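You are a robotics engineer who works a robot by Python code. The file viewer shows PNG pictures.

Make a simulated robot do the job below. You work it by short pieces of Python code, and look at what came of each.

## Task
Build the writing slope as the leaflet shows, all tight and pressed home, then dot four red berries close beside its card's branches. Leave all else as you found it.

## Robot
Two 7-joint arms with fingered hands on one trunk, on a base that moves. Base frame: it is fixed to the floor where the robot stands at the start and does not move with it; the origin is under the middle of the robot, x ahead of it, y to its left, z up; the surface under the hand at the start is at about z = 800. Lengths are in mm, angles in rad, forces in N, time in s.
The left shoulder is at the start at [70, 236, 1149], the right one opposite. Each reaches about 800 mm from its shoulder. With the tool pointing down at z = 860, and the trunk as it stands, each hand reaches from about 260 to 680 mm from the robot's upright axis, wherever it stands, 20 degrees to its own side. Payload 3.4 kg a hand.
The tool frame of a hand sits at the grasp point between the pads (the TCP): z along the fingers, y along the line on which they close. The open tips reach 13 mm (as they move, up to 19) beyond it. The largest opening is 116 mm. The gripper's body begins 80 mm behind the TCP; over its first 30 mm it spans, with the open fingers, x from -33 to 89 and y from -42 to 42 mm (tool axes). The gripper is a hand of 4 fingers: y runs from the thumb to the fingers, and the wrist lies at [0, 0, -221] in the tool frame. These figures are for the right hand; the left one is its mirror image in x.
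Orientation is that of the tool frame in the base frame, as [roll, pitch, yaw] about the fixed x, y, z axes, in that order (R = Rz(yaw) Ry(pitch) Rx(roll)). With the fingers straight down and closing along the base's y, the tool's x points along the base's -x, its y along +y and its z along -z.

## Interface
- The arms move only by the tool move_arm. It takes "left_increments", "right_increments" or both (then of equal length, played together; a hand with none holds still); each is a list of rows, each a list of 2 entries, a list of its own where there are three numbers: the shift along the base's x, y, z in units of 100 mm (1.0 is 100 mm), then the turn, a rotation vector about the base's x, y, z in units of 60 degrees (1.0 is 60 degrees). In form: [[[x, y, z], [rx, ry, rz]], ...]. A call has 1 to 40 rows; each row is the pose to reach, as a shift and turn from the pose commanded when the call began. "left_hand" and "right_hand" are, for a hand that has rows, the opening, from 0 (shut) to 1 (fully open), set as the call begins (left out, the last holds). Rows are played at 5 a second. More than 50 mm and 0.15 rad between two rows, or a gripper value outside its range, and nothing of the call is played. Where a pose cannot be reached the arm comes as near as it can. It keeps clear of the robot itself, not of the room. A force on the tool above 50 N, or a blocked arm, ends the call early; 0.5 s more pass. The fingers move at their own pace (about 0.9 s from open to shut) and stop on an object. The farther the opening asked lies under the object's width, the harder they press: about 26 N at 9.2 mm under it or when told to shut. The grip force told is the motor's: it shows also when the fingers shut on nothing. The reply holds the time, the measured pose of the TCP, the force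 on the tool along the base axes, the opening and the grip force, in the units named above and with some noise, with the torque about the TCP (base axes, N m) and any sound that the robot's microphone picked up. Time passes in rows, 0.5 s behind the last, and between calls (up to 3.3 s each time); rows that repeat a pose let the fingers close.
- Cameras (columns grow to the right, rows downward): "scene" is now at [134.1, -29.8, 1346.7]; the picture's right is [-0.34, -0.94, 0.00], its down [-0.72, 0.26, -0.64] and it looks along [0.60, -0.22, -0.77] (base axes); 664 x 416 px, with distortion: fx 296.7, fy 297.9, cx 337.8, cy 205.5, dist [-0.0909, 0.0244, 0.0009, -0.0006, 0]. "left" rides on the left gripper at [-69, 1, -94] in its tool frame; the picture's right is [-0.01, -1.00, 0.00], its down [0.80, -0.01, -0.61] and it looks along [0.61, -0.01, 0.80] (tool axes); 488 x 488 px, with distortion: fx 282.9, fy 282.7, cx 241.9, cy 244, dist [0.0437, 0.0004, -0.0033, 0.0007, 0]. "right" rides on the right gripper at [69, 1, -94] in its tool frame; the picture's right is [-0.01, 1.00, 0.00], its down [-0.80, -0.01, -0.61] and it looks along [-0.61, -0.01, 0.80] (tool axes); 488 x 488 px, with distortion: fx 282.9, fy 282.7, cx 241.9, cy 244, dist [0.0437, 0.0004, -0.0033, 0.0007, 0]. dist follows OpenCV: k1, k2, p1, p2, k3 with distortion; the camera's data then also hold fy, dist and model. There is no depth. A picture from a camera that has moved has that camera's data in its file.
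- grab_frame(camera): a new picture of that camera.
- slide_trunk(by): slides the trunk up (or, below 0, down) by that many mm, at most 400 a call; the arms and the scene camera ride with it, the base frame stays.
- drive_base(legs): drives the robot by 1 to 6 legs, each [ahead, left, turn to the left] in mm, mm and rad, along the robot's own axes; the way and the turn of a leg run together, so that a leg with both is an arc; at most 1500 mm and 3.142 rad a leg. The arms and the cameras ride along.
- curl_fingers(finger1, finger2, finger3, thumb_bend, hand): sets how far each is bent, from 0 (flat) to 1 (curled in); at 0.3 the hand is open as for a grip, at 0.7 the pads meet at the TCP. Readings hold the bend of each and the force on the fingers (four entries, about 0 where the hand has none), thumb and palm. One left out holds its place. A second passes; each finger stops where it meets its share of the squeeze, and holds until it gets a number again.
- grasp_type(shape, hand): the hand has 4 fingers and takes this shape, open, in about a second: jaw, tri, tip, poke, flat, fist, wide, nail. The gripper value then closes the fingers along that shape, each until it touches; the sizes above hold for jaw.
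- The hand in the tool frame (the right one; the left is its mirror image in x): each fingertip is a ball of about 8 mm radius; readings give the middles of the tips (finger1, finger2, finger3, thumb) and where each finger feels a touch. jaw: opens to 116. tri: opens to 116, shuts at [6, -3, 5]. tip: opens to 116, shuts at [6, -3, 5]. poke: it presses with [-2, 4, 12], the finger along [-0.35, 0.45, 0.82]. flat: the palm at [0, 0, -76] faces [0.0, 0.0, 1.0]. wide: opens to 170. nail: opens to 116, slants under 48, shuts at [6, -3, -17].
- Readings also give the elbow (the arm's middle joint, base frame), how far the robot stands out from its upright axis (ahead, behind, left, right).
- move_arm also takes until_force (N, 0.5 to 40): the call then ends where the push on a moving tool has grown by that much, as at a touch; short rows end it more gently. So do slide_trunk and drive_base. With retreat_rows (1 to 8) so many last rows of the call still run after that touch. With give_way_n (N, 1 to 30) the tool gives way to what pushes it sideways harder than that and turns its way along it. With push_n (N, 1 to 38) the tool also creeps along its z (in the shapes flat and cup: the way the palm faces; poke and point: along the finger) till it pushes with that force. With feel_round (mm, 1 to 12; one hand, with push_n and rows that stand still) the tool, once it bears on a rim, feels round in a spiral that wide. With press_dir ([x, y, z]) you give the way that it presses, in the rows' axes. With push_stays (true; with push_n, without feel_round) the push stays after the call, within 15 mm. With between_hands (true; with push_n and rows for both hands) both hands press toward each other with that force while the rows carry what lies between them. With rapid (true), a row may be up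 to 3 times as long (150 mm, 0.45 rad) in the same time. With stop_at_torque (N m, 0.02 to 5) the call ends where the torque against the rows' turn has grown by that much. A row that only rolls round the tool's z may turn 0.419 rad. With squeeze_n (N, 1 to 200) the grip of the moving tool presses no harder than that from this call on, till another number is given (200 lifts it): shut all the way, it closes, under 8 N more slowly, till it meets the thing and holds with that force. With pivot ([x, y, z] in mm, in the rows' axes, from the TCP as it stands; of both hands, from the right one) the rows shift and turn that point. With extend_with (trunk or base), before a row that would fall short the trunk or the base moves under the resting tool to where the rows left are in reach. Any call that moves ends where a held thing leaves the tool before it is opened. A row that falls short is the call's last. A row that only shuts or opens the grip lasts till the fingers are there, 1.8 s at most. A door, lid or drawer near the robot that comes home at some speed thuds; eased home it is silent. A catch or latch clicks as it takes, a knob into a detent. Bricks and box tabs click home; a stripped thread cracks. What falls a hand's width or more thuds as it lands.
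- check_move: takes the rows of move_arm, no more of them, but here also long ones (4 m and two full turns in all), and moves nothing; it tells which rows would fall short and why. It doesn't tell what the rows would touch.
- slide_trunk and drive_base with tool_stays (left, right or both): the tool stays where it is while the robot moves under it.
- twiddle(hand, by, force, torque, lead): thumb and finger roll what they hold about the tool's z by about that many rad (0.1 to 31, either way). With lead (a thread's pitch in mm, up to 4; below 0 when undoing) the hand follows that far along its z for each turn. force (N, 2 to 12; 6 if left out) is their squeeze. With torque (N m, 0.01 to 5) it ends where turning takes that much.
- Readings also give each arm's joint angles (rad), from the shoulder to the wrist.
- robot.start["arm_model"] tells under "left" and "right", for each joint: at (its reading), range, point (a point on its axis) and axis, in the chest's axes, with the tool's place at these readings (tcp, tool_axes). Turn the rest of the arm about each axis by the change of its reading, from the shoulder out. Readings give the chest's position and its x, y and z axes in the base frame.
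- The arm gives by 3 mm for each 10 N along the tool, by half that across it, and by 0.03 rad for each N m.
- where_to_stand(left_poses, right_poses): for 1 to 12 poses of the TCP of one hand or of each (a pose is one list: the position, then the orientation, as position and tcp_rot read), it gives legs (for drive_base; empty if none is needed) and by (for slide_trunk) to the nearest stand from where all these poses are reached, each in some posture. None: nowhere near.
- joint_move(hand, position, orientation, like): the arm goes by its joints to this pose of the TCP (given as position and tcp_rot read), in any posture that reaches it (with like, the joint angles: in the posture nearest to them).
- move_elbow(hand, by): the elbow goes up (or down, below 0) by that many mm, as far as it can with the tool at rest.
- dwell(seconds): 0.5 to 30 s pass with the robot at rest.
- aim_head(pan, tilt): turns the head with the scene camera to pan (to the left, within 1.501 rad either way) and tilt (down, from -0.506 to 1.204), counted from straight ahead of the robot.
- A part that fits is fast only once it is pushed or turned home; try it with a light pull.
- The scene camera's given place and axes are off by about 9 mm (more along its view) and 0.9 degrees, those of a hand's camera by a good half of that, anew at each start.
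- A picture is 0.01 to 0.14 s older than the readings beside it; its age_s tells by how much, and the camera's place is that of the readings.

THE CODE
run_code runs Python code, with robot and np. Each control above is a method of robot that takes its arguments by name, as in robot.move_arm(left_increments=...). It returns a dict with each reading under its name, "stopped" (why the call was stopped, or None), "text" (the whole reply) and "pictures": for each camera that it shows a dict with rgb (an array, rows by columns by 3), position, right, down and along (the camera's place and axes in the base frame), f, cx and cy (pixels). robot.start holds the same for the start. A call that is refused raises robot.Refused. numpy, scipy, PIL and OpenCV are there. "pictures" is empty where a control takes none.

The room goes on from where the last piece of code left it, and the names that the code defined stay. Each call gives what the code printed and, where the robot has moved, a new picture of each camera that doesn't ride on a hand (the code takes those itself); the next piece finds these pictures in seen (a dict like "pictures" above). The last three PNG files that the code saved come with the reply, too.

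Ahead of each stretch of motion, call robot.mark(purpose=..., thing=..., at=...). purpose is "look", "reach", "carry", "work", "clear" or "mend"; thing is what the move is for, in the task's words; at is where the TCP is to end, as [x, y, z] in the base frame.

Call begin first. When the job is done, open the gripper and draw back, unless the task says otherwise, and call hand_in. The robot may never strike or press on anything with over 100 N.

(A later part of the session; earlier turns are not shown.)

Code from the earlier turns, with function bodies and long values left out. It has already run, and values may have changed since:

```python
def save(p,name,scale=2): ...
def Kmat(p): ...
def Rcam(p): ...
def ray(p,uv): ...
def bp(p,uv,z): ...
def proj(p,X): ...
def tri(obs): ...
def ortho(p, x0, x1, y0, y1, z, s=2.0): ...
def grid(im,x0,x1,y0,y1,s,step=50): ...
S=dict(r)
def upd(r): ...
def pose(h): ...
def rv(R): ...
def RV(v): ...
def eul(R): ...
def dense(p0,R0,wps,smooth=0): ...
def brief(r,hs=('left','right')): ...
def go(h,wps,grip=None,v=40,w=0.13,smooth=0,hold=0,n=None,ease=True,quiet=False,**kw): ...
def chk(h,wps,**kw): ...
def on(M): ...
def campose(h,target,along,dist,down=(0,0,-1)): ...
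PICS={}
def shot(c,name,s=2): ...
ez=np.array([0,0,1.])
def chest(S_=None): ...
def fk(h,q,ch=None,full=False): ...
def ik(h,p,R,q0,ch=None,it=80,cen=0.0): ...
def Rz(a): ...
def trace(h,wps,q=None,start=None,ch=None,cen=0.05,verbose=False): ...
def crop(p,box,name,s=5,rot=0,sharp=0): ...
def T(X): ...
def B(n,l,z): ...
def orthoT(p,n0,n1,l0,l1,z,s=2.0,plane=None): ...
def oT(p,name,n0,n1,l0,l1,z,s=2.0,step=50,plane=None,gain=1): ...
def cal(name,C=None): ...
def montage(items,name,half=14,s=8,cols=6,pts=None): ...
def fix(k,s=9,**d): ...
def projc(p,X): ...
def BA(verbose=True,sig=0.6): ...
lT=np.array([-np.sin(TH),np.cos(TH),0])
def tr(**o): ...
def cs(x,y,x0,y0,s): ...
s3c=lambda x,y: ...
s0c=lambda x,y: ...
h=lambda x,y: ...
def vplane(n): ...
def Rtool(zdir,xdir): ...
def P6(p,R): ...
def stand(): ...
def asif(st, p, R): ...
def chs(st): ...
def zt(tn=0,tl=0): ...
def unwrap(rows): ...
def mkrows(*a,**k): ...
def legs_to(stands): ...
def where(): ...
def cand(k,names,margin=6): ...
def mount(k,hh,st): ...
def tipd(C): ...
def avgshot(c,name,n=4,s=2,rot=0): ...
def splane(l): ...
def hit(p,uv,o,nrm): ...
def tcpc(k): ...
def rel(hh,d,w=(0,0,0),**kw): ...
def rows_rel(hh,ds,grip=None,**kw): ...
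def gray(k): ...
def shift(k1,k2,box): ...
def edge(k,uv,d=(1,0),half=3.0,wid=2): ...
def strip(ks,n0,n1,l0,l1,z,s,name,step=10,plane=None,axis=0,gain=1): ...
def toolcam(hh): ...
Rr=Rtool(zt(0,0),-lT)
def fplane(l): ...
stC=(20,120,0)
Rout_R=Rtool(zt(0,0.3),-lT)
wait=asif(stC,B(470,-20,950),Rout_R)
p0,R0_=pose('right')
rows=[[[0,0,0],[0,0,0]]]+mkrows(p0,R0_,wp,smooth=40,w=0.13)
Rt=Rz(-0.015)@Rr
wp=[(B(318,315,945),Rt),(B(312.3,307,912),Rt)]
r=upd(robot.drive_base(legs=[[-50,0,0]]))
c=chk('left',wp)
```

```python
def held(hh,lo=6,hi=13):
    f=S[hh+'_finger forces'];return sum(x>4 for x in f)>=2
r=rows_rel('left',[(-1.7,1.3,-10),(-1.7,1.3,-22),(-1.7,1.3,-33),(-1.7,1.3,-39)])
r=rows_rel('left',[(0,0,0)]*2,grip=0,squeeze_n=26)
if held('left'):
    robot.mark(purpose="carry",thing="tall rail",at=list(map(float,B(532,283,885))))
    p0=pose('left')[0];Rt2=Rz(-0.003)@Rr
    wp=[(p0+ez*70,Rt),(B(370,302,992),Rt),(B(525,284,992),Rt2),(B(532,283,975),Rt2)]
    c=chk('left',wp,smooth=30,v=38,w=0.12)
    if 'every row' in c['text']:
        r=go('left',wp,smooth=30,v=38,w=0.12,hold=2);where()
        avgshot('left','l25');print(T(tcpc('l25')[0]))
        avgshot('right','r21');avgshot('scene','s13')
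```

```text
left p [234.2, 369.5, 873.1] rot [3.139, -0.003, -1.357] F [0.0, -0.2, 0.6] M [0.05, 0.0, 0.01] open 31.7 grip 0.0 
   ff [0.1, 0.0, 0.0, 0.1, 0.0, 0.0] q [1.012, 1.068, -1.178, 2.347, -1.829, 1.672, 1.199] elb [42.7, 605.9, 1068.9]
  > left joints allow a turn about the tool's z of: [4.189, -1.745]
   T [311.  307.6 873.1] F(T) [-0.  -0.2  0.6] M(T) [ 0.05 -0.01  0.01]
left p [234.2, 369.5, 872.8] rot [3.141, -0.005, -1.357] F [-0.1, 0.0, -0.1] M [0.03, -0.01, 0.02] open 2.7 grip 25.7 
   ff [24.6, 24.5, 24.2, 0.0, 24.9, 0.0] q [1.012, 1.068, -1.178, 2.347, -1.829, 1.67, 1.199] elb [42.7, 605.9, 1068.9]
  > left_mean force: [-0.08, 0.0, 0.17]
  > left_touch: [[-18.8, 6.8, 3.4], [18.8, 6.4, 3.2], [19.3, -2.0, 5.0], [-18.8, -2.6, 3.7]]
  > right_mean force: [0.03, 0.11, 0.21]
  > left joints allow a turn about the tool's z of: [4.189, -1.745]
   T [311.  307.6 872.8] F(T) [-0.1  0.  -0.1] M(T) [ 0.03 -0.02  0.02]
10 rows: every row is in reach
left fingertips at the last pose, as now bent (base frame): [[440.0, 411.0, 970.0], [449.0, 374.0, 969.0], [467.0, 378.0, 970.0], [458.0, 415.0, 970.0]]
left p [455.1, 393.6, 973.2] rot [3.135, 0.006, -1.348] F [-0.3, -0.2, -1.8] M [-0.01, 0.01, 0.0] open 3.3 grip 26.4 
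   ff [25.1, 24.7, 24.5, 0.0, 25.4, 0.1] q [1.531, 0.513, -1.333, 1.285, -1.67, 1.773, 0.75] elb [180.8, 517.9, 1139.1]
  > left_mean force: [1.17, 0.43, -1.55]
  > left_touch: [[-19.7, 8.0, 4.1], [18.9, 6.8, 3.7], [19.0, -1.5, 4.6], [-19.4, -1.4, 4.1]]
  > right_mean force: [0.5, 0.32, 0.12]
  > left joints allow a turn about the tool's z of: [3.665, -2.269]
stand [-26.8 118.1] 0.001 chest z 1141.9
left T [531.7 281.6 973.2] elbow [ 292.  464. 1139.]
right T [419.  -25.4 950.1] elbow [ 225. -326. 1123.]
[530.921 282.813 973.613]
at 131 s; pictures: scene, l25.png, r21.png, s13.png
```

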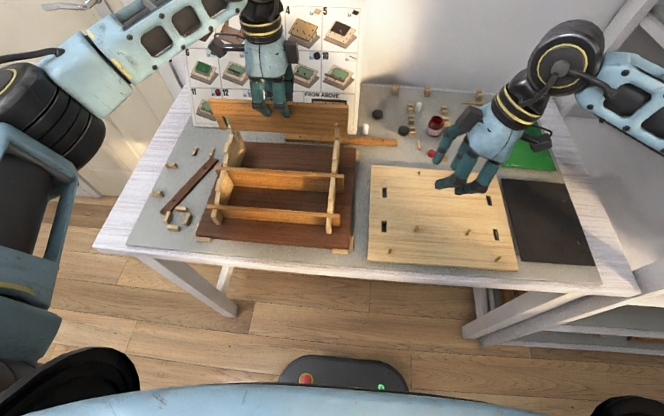

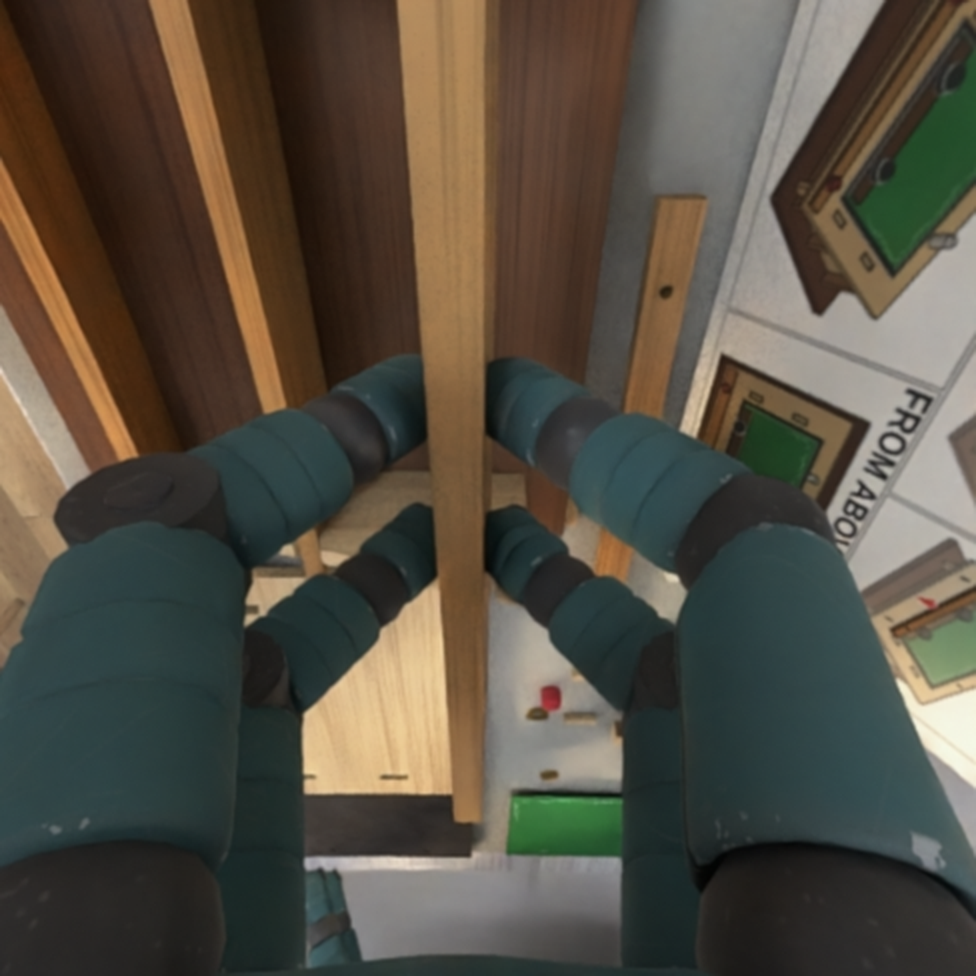

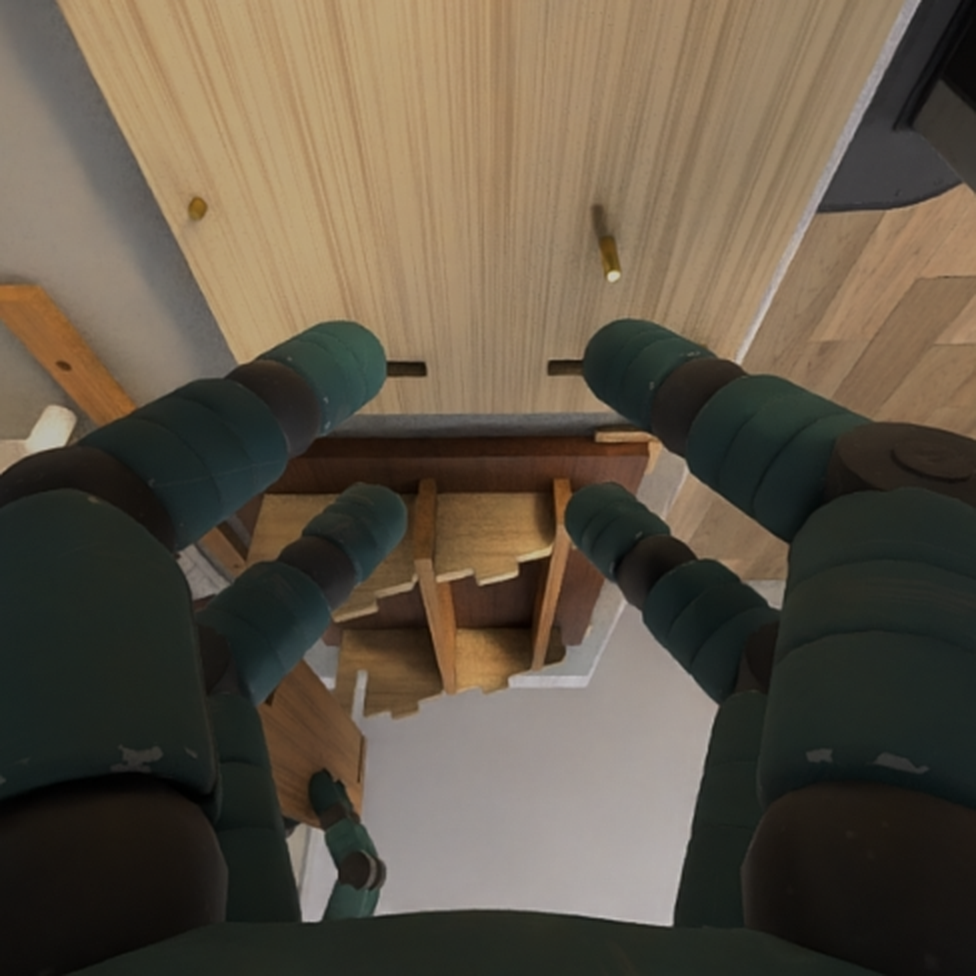

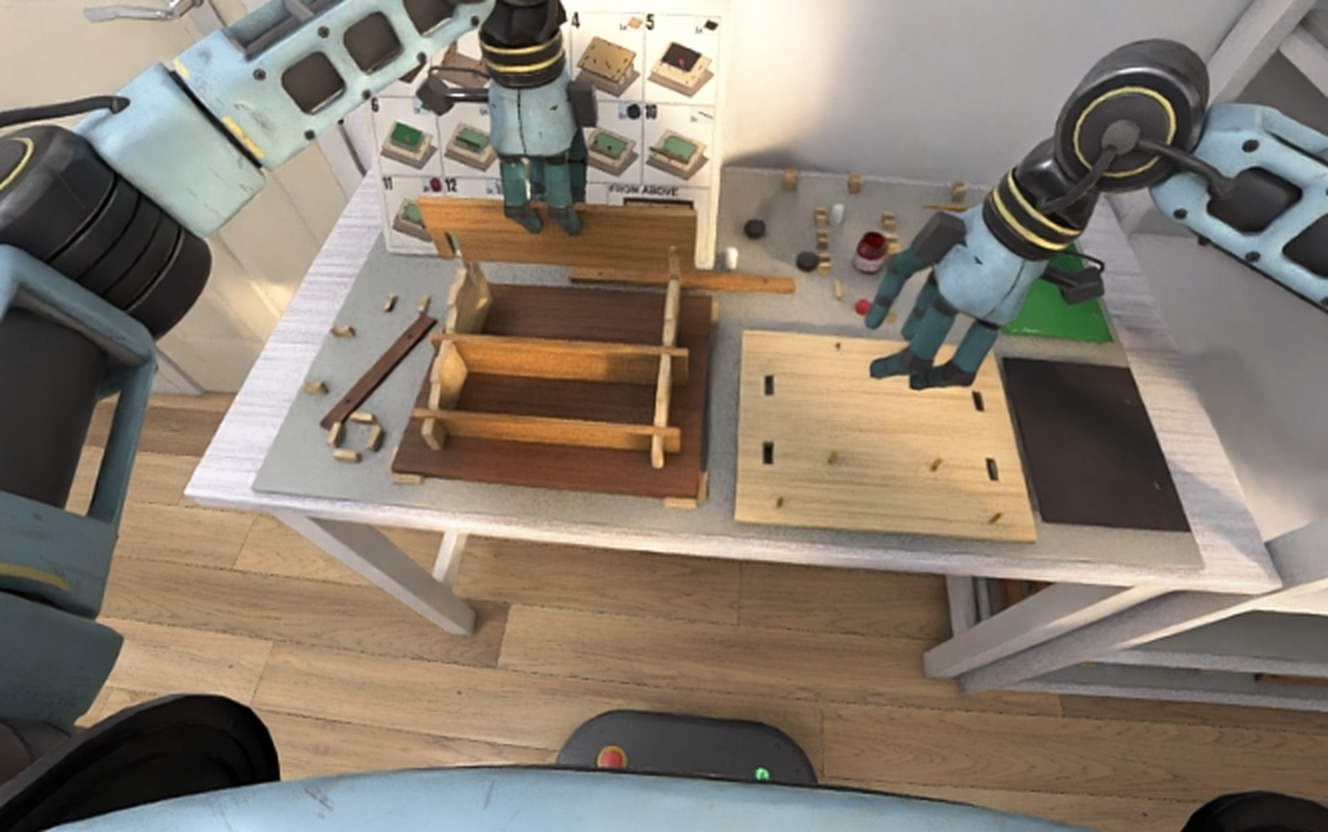

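```python
p=cal('l25');ztop=973.5+10.5
print('cam',T(p['position']))
for v in (20,120,220,330,450,640,800):
    row=PICS['l25']['rgb'][v//2,190:256].mean(1)
for a,b,c_ in [((399,20),(486,20),(499,20)),((410,180),(485,180),(496,180)),((420,330),(484,330),(493,330)),((444,640),(483,640),(487,640)),((453,810),(482,810),(484,810))]:
    A=T(bp(p,edge('l25',h(*a)),ztop));Bb=T(bp(p,edge('l25',h(*b),half=2),ztop));C_=T(bp(p,edge('l25',h(*c_),half=2),ztop-73));print(A.round(1),Bb[0].round(1),'bottom far edge',C_.round(1))
print('panel tall end',[T(hit(p,edge('l25',h(525,v)),lT*177.7,lT)).round(1) for v in (480,490,498)])
print('mid rail',[T(bp(p,edge('l25',h(*uv)),877)).round(1) for uv in [(165,60),(200,60),(212,250),(243,250)]])
print('base back edge',[T(bp(p,edge('l25',h(*uv)),823.9)).round(1) for uv in [(630,40),(605,250)]])
crop(PICS['l25'],(180,0,280,420),'c1.png',3.3,sharp=1)
strip(['s13'],880,1000,140,430,0,4.6,'o1.png',plane=vplane(525))
strip(['r21'],860,1000,490,570,0,6,'o2.png',plane=fplane(393))
```

```text
cam [ 532.461  353.225 1064.371]
[522.6 354.4 984. ] 532.0 bottom far edge [534.4 355.8 911. ]
[522.7 339.6 984. ] 532.1 bottom far edge [534.6 327.6 911. ]
[522.8 320.4 984. ] 532.1 bottom far edge [534.8 290.9 911. ]
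[523.7 247.6 984. ] 533.6 bottom far edge [535.4 152.  911. ]
[524.1 162.5 984. ] 532.4 bottom far edge [532.5 -10.3 911. ]
panel tall end [array([553.7, 177.7, 829.6]), array([553.4, 177.7, 838. ]), array([553.5, 177.7, 844.5])]
mid rail [array([448.9, 346.6, 877. ]), array([458.2, 347. , 877. ]), array([448.6, 301. , 877. ]), array([458.1, 301.3, 877. ])]
base back edge [array([579.1, 352.5, 823.9]), array([578.8, 288.8, 823.9])]
at 131 s; pictures: c1.png, o1.png, o2.png
```

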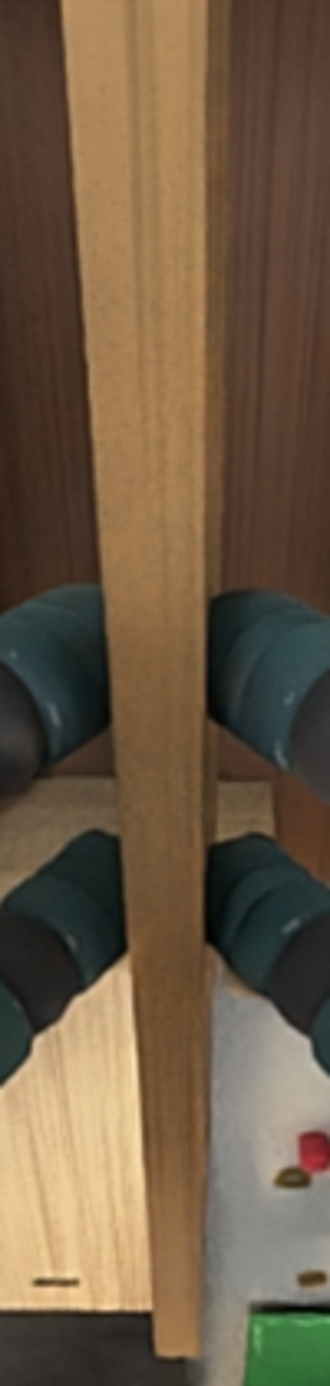

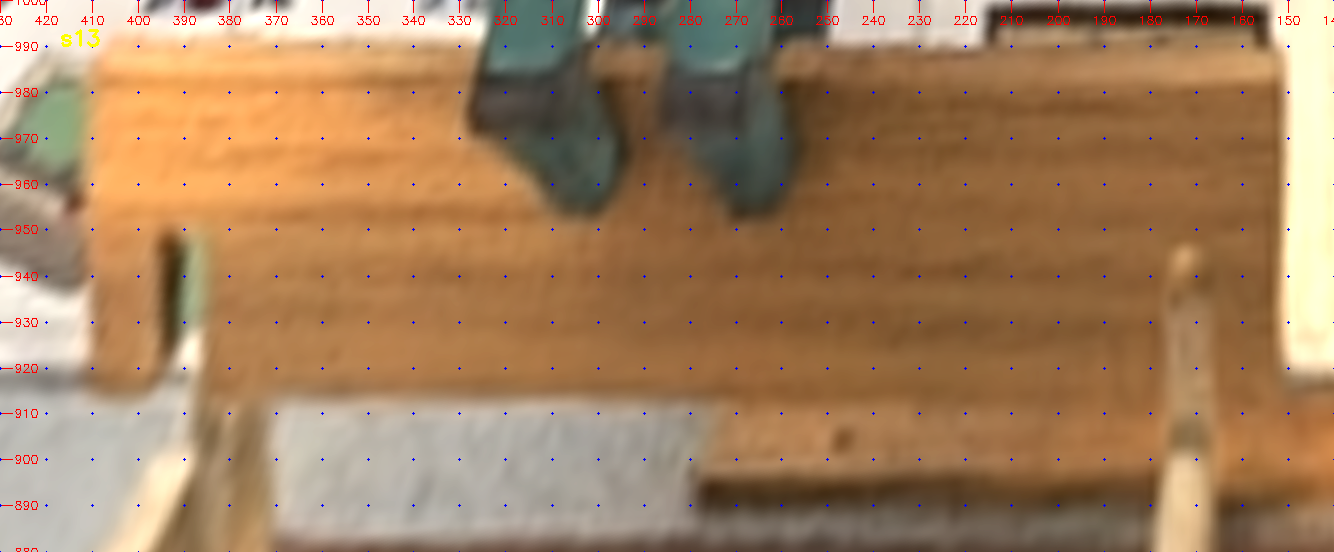

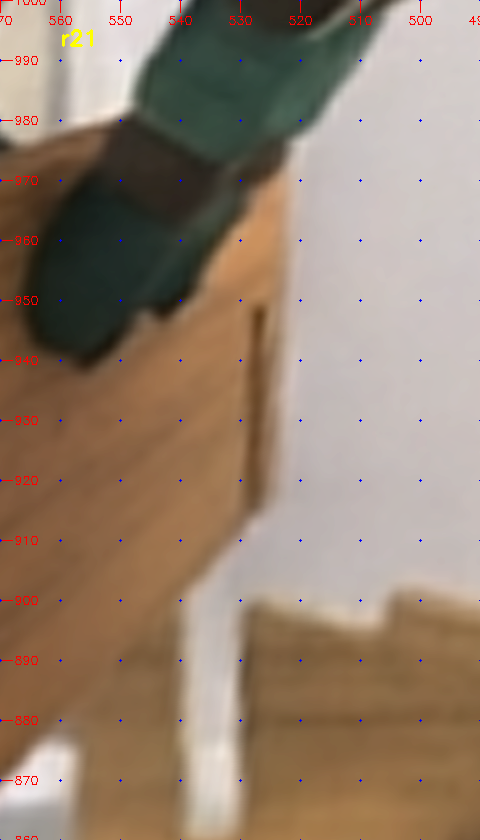

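```python
robot.mark(purpose="work",thing="tall rail",at=list(map(float,B(535,283,886))))
ds=[(1.7,0.6,-1,0,0.018,-0.004)]+[(3.5,1.2,-z,0,0.036,-0.008) for z in (4,9,14,19,24,29,34,39,43,47,51,56,61,66,71,76,81,85,88,91,94,97)]
r=rows_rel('left',ds,until_force=15)
avgshot('left','l26');avgshot('scene','s14')
```

```text
STOPPED: stopped in row 23 (left hand): the force on the tool changed by as much as was asked; the commanded pose now lies on the row's line, as far along as the tool got
left p [458.7, 397.2, 887.0] rot [3.102, 0.0, -1.357] F [-4.1, 0.0, 1.9] M [-0.05, -0.03, 0.04] open 3.6 grip 26.3 
   ff [26.7, 27.4, 26.6, 0.0, 23.8, 0.1] q [1.396, 0.489, -1.391, 1.206, -1.724, 1.634, 0.688] elb [181.5, 513.6, 1103.3]
  > left_touch: [[-19.3, 7.2, 3.7], [19.3, 6.7, 3.7], [19.3, -3.9, 4.4], [-19.2, -1.5, 4.3]]
  > left joints allow a turn about the tool's z of: [3.665, -2.269]
  > stopped in row 23 (left hand): the force on the tool changed by as much as was asked; the commanded pose now lies on the row's line, as far along as the tool got
   T [536.  284.3 887. ] F(T) [-4.   0.9  1.9] M(T) [-0.06 -0.02  0.04]
at 137 s; pictures: scene, l26.png, s14.png
```

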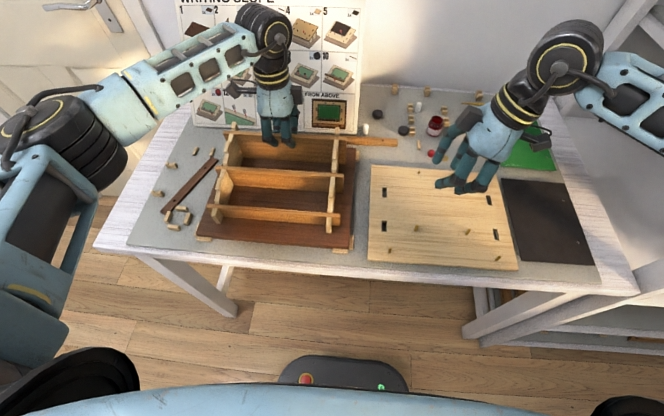

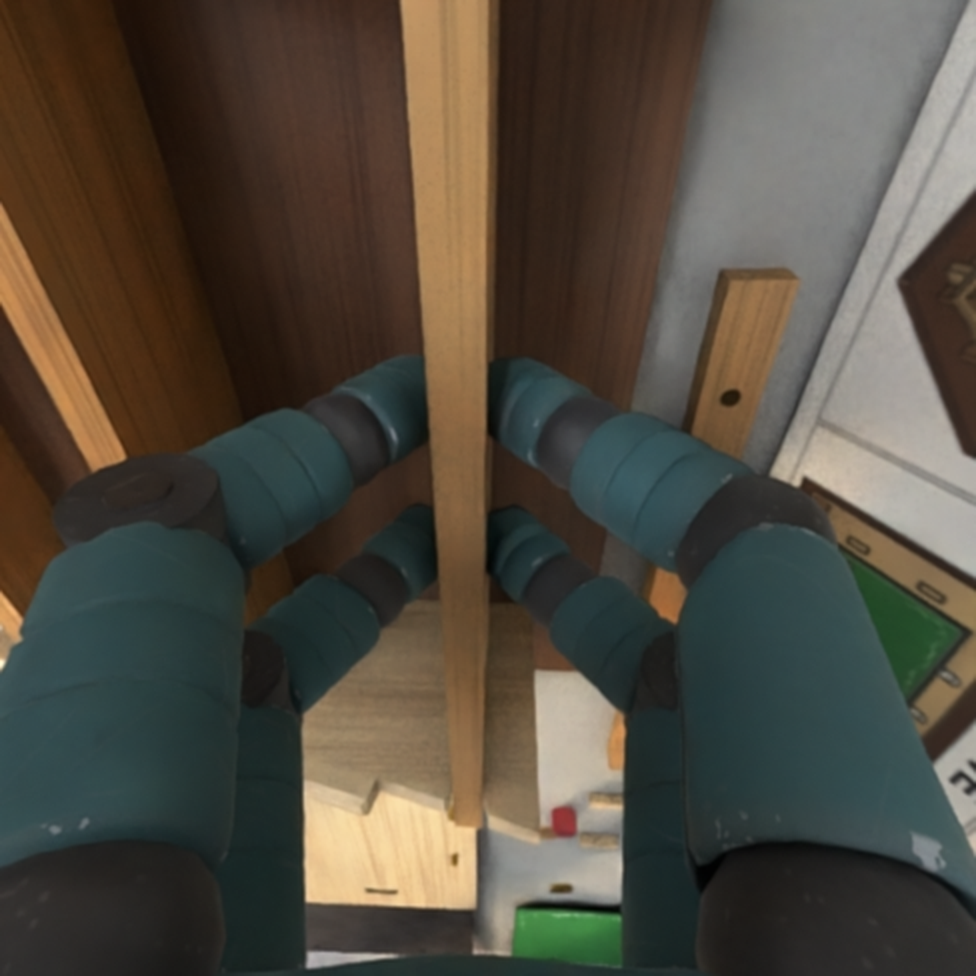

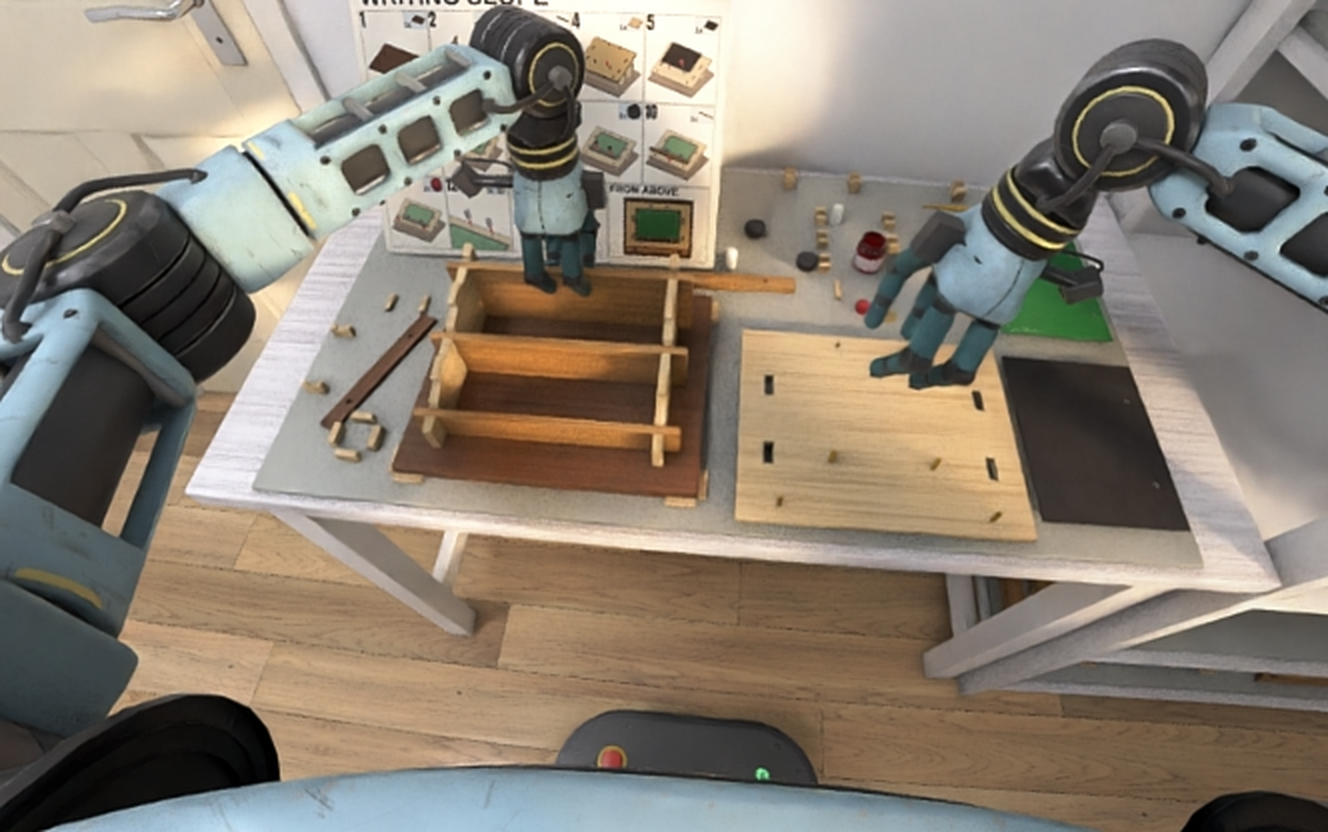

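```python
def TR(**o):
    X,e=tri([(cal(k),uv) for k,uv in o.items()]);return T(X).round(1),e
strip(['r13','r12'],440,620,-230,-160,824.8,7,'o1.png',axis=1)
strip(['l18','r20'],850,920,345,565,0,6,'o2.png',plane=fplane(397.7));strip(['r20','r21'],850,920,345,565,0,6,'o3.png',plane=fplane(168.7))
strip(['L0','l4'],295,540,-200,110,824.8,2.3,'o4.png',axis=1,step=20)
```

```text
at 137 s; pictures: o2.png, o3.png, o4.png
```

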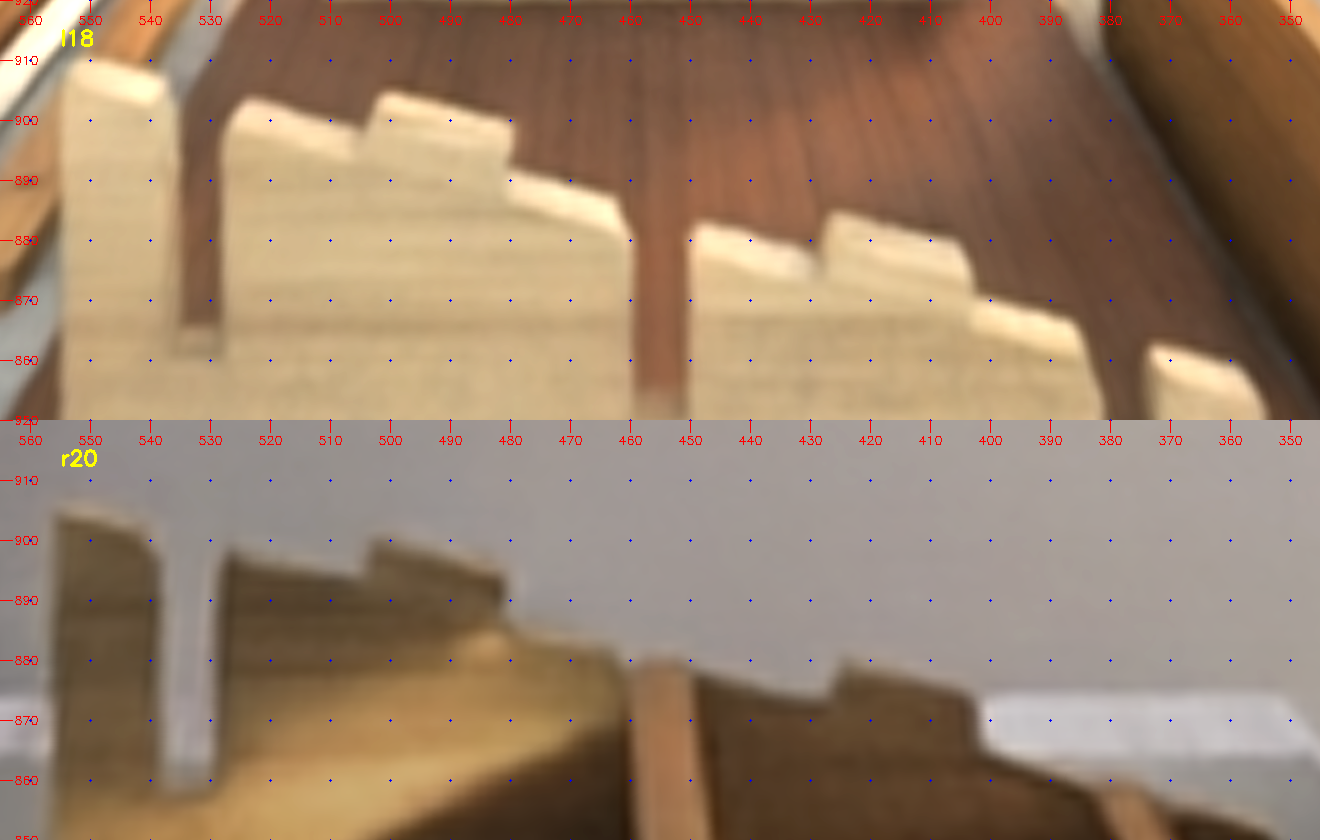

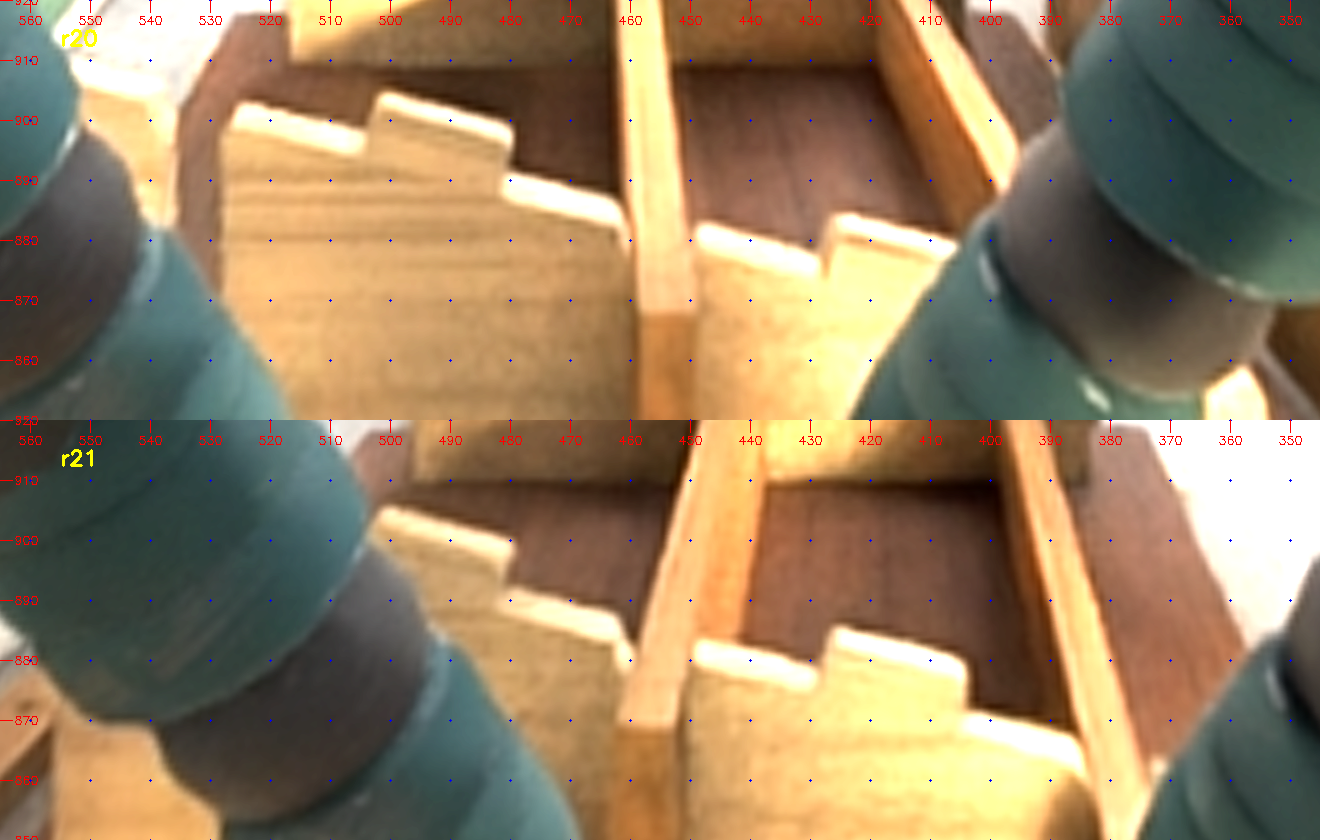

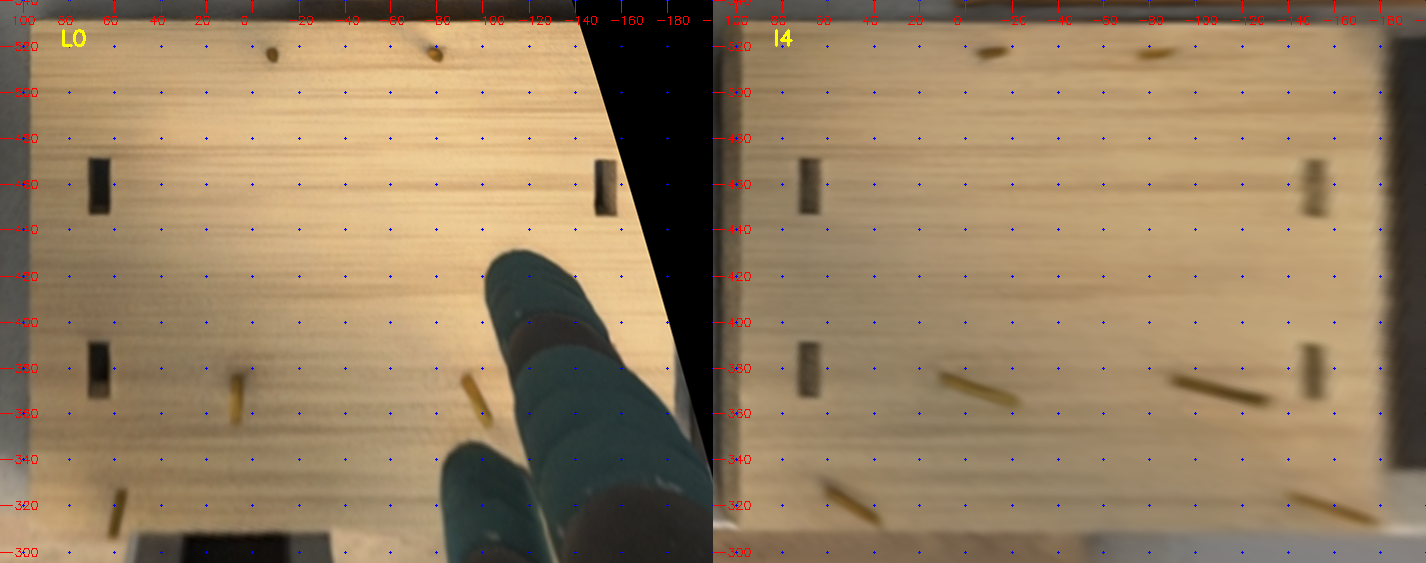

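View /workdir/runs/start0/o1.png

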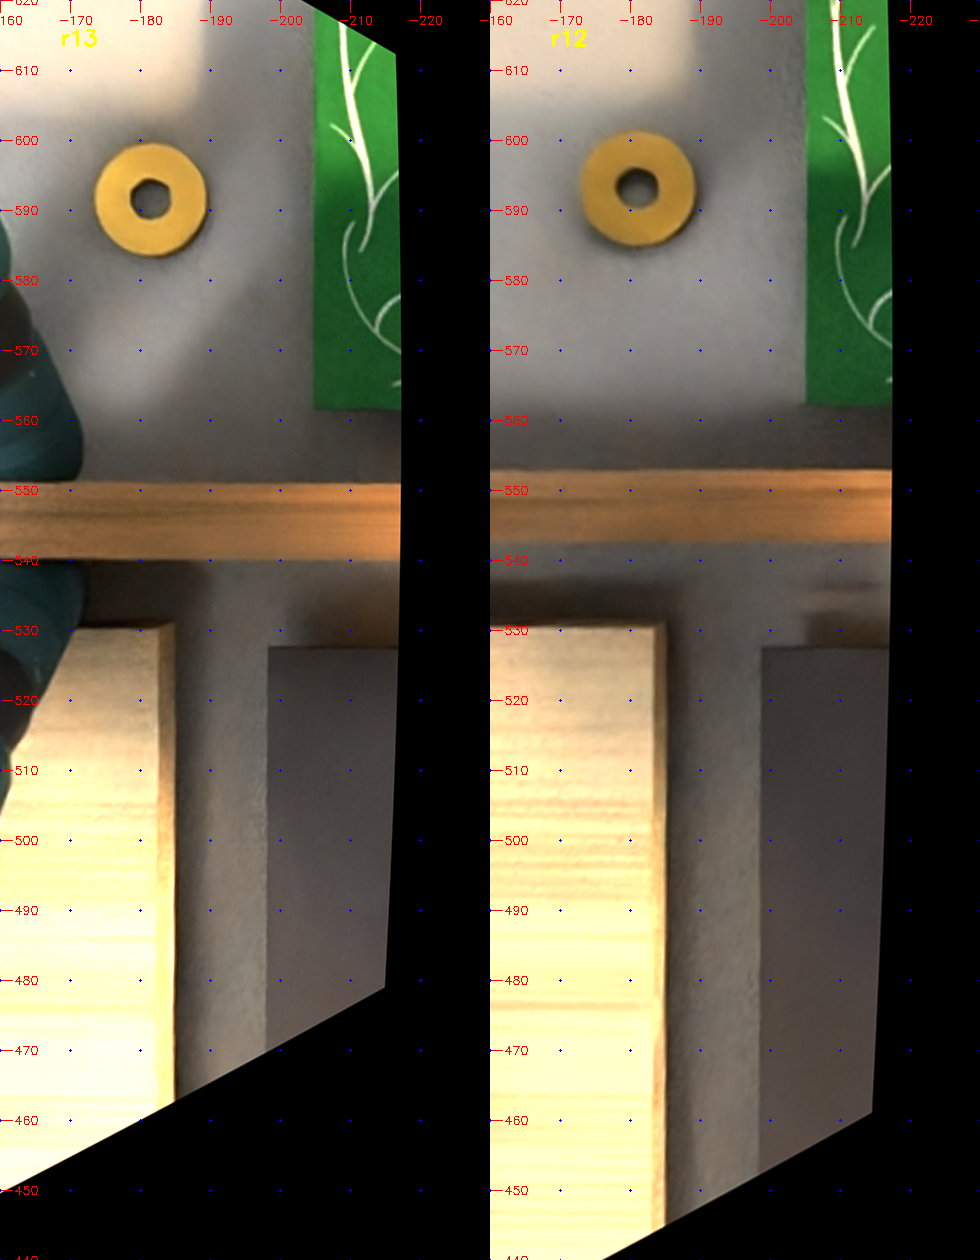

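```python
def rows2(wl,wr,lead=0,**kw):
    nl=len(mkrows(*pose('left'),wl,**kw)) if wl else 0;nr=len(mkrows(*pose('right'),wr,**kw)) if wr else 0
    n=max(nl,nr);z=[[[0,0,0],[0,0,0]]]*lead;out={}
    if wl:out['left_increments']=z+mkrows(*pose('left'),wl,n=n,**kw)
    if wr:out['right_increments']=z+mkrows(*pose('right'),wr,n=n,**kw)
    return out
def go2(wl,wr,gl=None,gr=None,lead=0,hold=0,mk={},**kw):
    a=rows2(wl,wr,lead,**mk)
    for k in a:a[k]=a[k]+[a[k][-1]]*hold
    c=robot.check_move(**a)
    if 'every row' not in c['text']:print('NOT MOVED:',c['text']);return None
    if gl is not None:a['left_hand']=gl
    if gr is not None:a['right_hand']=gr
    r=upd(robot.move_arm(**a,**kw));brief(r);where();return r
def rr(ds): return [[list(map(float,B(*d[:3])/100)),list(map(float,B(*(d[3:] if len(d)>3 else (0,0,0)))/(np.pi/3)))] for d in ds]
def rel2(dl,dr,**kw):
    r=upd(robot.move_arm(left_increments=rr(dl),right_increments=rr(dr),**kw));brief(r)
    for hh in('left','right'):print(hh,'T',T(S[hh+'_position']).round(1),'F(T)',T(S[hh+'_wrist_force']).round(1),'M(T)',T(S[hh+'_moment']).round(2))
    return r
AL=0.38
RbR=Rtool(zt(0,AL),-lT);RbL=Rtool(zt(0,-AL),-lT)
robot.mark(purpose="reach",thing="top board",at=list(map(float,B(419,-175,832))))
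pl0,Rl0=pose('left')
wl=[(pl0+ez*60,Rl0),(B(490,210,965),RV(rv(RbL@Rl0.T)*0.4)@Rl0),(B(419,92,935),RbL),(B(419,92,868),RbL)]
wr=[(B(419,-150,915),RbR),(B(419,-177,868),RbR)]
# the left fingers open as the hand rises from the rail
r=go2(wl,wr,gl=1.0,gr=1.0,lead=1,hold=1,mk=dict(smooth=30,v=32))
if r:
    avgshot('left','l27');avgshot('right','r22');avgshot('scene','s15');print(T(tcpc('l27')[0]),T(tcpc('r22')[0]))
```

```text
left p [387.9, 184.0, 865.6] rot [-3.136, -0.372, -1.346] F [0.0, -0.5, -0.4] M [0.02, 0.0, 0.01] open 115.6 grip 0.0 
   ff [0.1, 0.0, 0.1, 0.1, 0.0, 0.0] q [1.196, 0.447, -1.351, 1.714, -1.773, 1.312, 1.201] elb [177.5, 498.1, 1053.8]
right p [448.4, -77.3, 867.3] rot [3.138, 0.379, -1.35] F [-0.5, -0.4, -1.0] M [0.01, 0.02, -0.01] open 115.2 grip 0.1 
   ff [0.0, 0.1, 0.0, 0.0, 0.0, 0.1] q [1.21, 1.302, -1.36, 1.796, -1.349, 1.288, 0.426] elb [218.5, -335.9, 1112.2]
  > left joints allow a turn about the tool's z of: [4.189, -2.269]
  > right joints allow a turn about the tool's z of: [2.618, -3.316]
stand [-26.8 118.1] 0.001 chest z 1141.7
left T [419.3  92.4 865.6] elbow [ 285.  446. 1054.]
right T [ 419.7 -175.8  867.3] elbow [ 138. -376. 1112.]
[418.632  90.659 865.162] [ 419.575 -175.851  867.609]
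at 143 s; pictures: scene, l27.png, r22.png, s15.png
```

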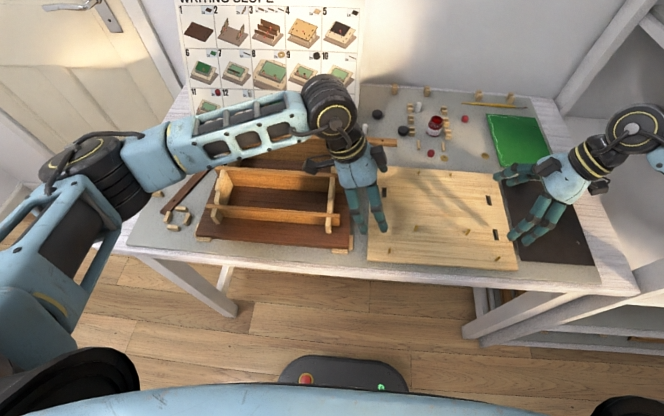

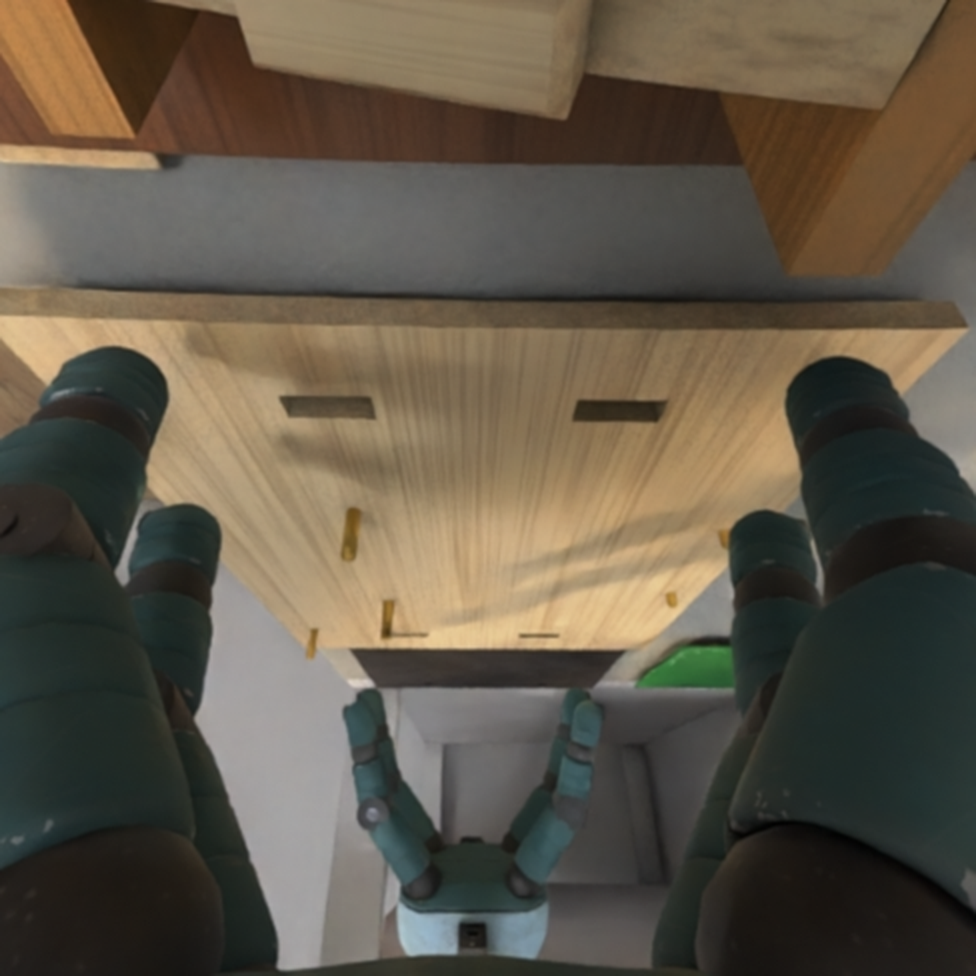

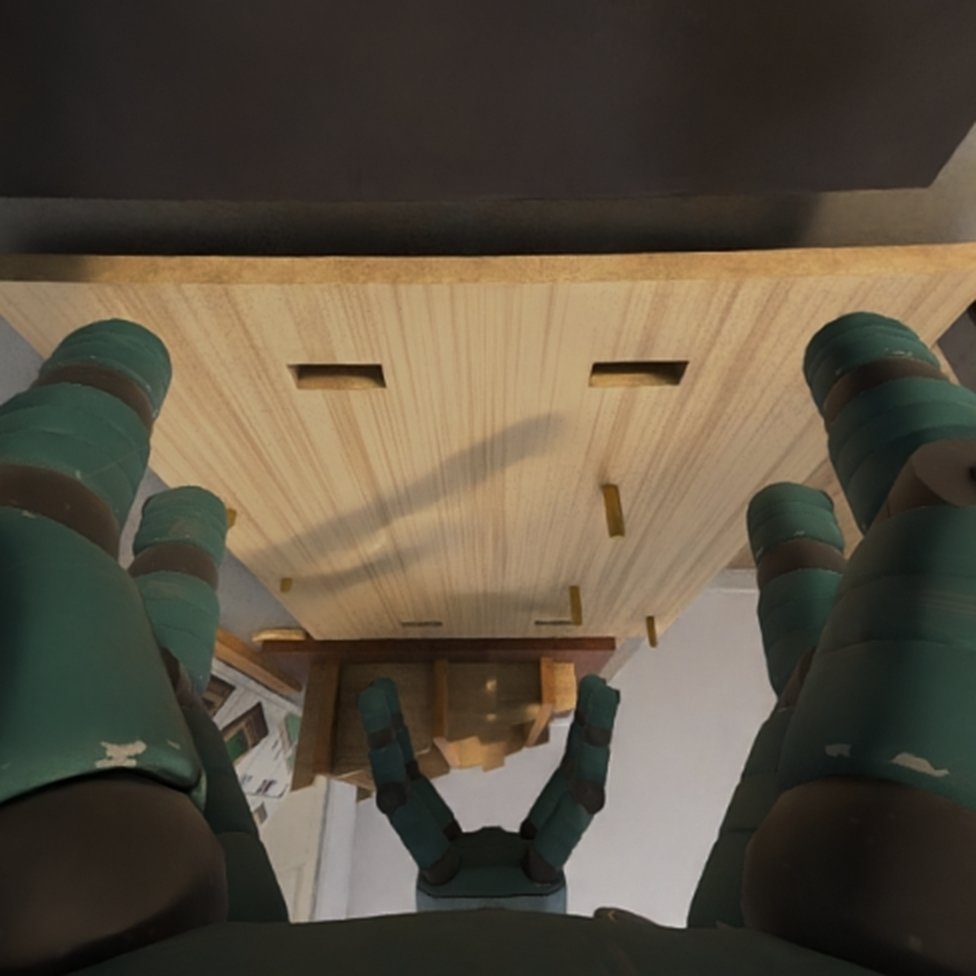

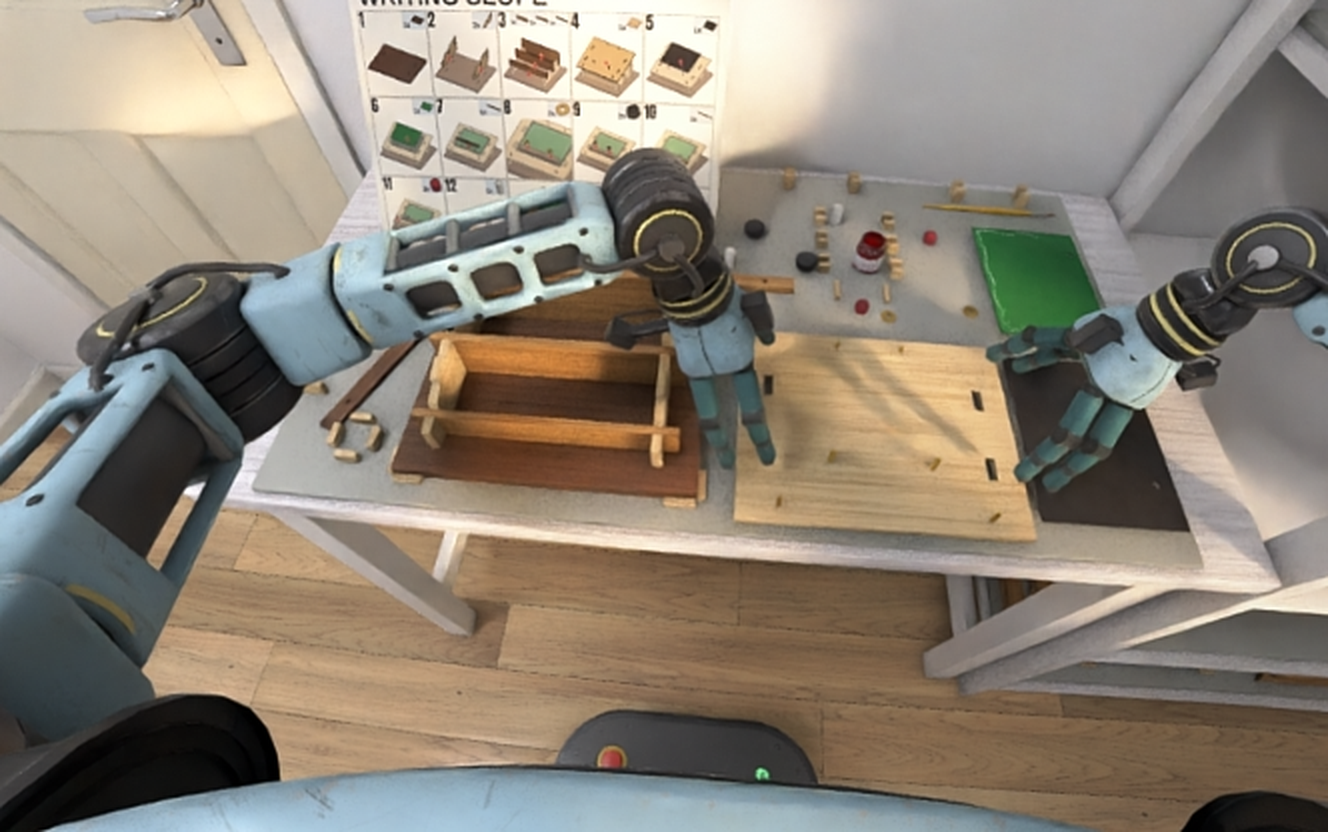

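```python
for k,sl,top,bot in [('l27',[(283,405),(374,408),(574,410),(663,411)],[(200,320),(480,327),(760,328)],[(200,294),(480,299),(760,301)]),('r22',[(293,377),(385,377),(590,374),(685,373)],[(200,284),(490,282),(780,279)],[(200,258),(490,254),(780,250)])]:
    p=cal(k);print(k,T(p['position']))
    for z in (823.8,824.8,825.8):
        s=[T(bp(p,edge(k,h(*uv),wid=1),z)) for uv in sl];print(z,[round(a[0],1) for a in s],round(s[0][1],1),'spacing',abs(s[0][0]+s[1][0]-s[2][0]-s[3][0])/2)
    e=[T(bp(p,edge(k,h(*uv),(0,1),wid=4),824.8)) for uv in top];print('top edge',np.round(e,1).tolist())
    print('bottom',[T(hit(p,edge(k,h(*uv),(0,1),wid=4),lT*a[1],lT)).round(1).tolist() for uv,a in zip(bot,e)])
print('mat edge',[T(bp(cal('r22'),edge('r22',h(*uv),(0,1),wid=4),818)).round(1) for uv in [(200,200),(480,199),(760,192)]])
print('tab',[T(hit(cal('l27'),h(*uv),lT*168.7,lT)).round(1) for uv in [(253,66),(568,119),(585,73)]])
```

```text
l27 [419.075 189.665 923.426]
823.8 [np.float64(364.8), np.float64(389.9), np.float64(445.8), np.float64(470.8)] 65.2 spacing 80.9212394298832
824.8 [np.float64(365.4), np.float64(390.2), np.float64(445.5), np.float64(470.2)] 66.5 spacing 80.1089932647653
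825.8 [np.float64(365.9), np.float64(390.5), np.float64(445.2), np.float64(469.7)] 67.7 spacing 79.2967470996474
top edge [[355.5, 95.6, 824.8], [419.1, 95.5, 824.8], [483.4, 95.5, 824.8]]
bottom [[353.3, 95.6, 815.6], [419.1, 95.5, 816.1], [485.3, 95.5, 816.3]]
r22 [ 419.264 -269.323  929.182]
823.8 [np.float64(470.5), np.float64(447.1), np.float64(390.8), np.float64(365.3)] -151.9 spacing 80.73513492218714
824.8 [np.float64(470.0), np.float64(446.8), np.float64(391.1), np.float64(365.8)] -153.0 spacing 79.96901497520253
825.8 [np.float64(469.5), np.float64(446.5), np.float64(391.3), np.float64(366.3)] -154.1 spacing 79.20289502821791
top edge [[482.3, -183.2, 824.8], [418.0, -183.1, 824.8], [353.9, -182.3, 824.8]]
bottom [[484.4, -183.2, 815.5], [417.9, -183.1, 816.0], [351.5, -182.3, 815.2]]
mat edge [array([ 477.1, -198. ,  818. ]), array([ 420. , -198.8,  818. ]), array([ 362.8, -197.1,  818. ])]
tab [array([402.7, 168.7, 876.2]), array([424.9, 168.7, 882. ]), array([426.5, 168.7, 876. ])]
at 143 s; pictures: none, as the robot has not moved
```

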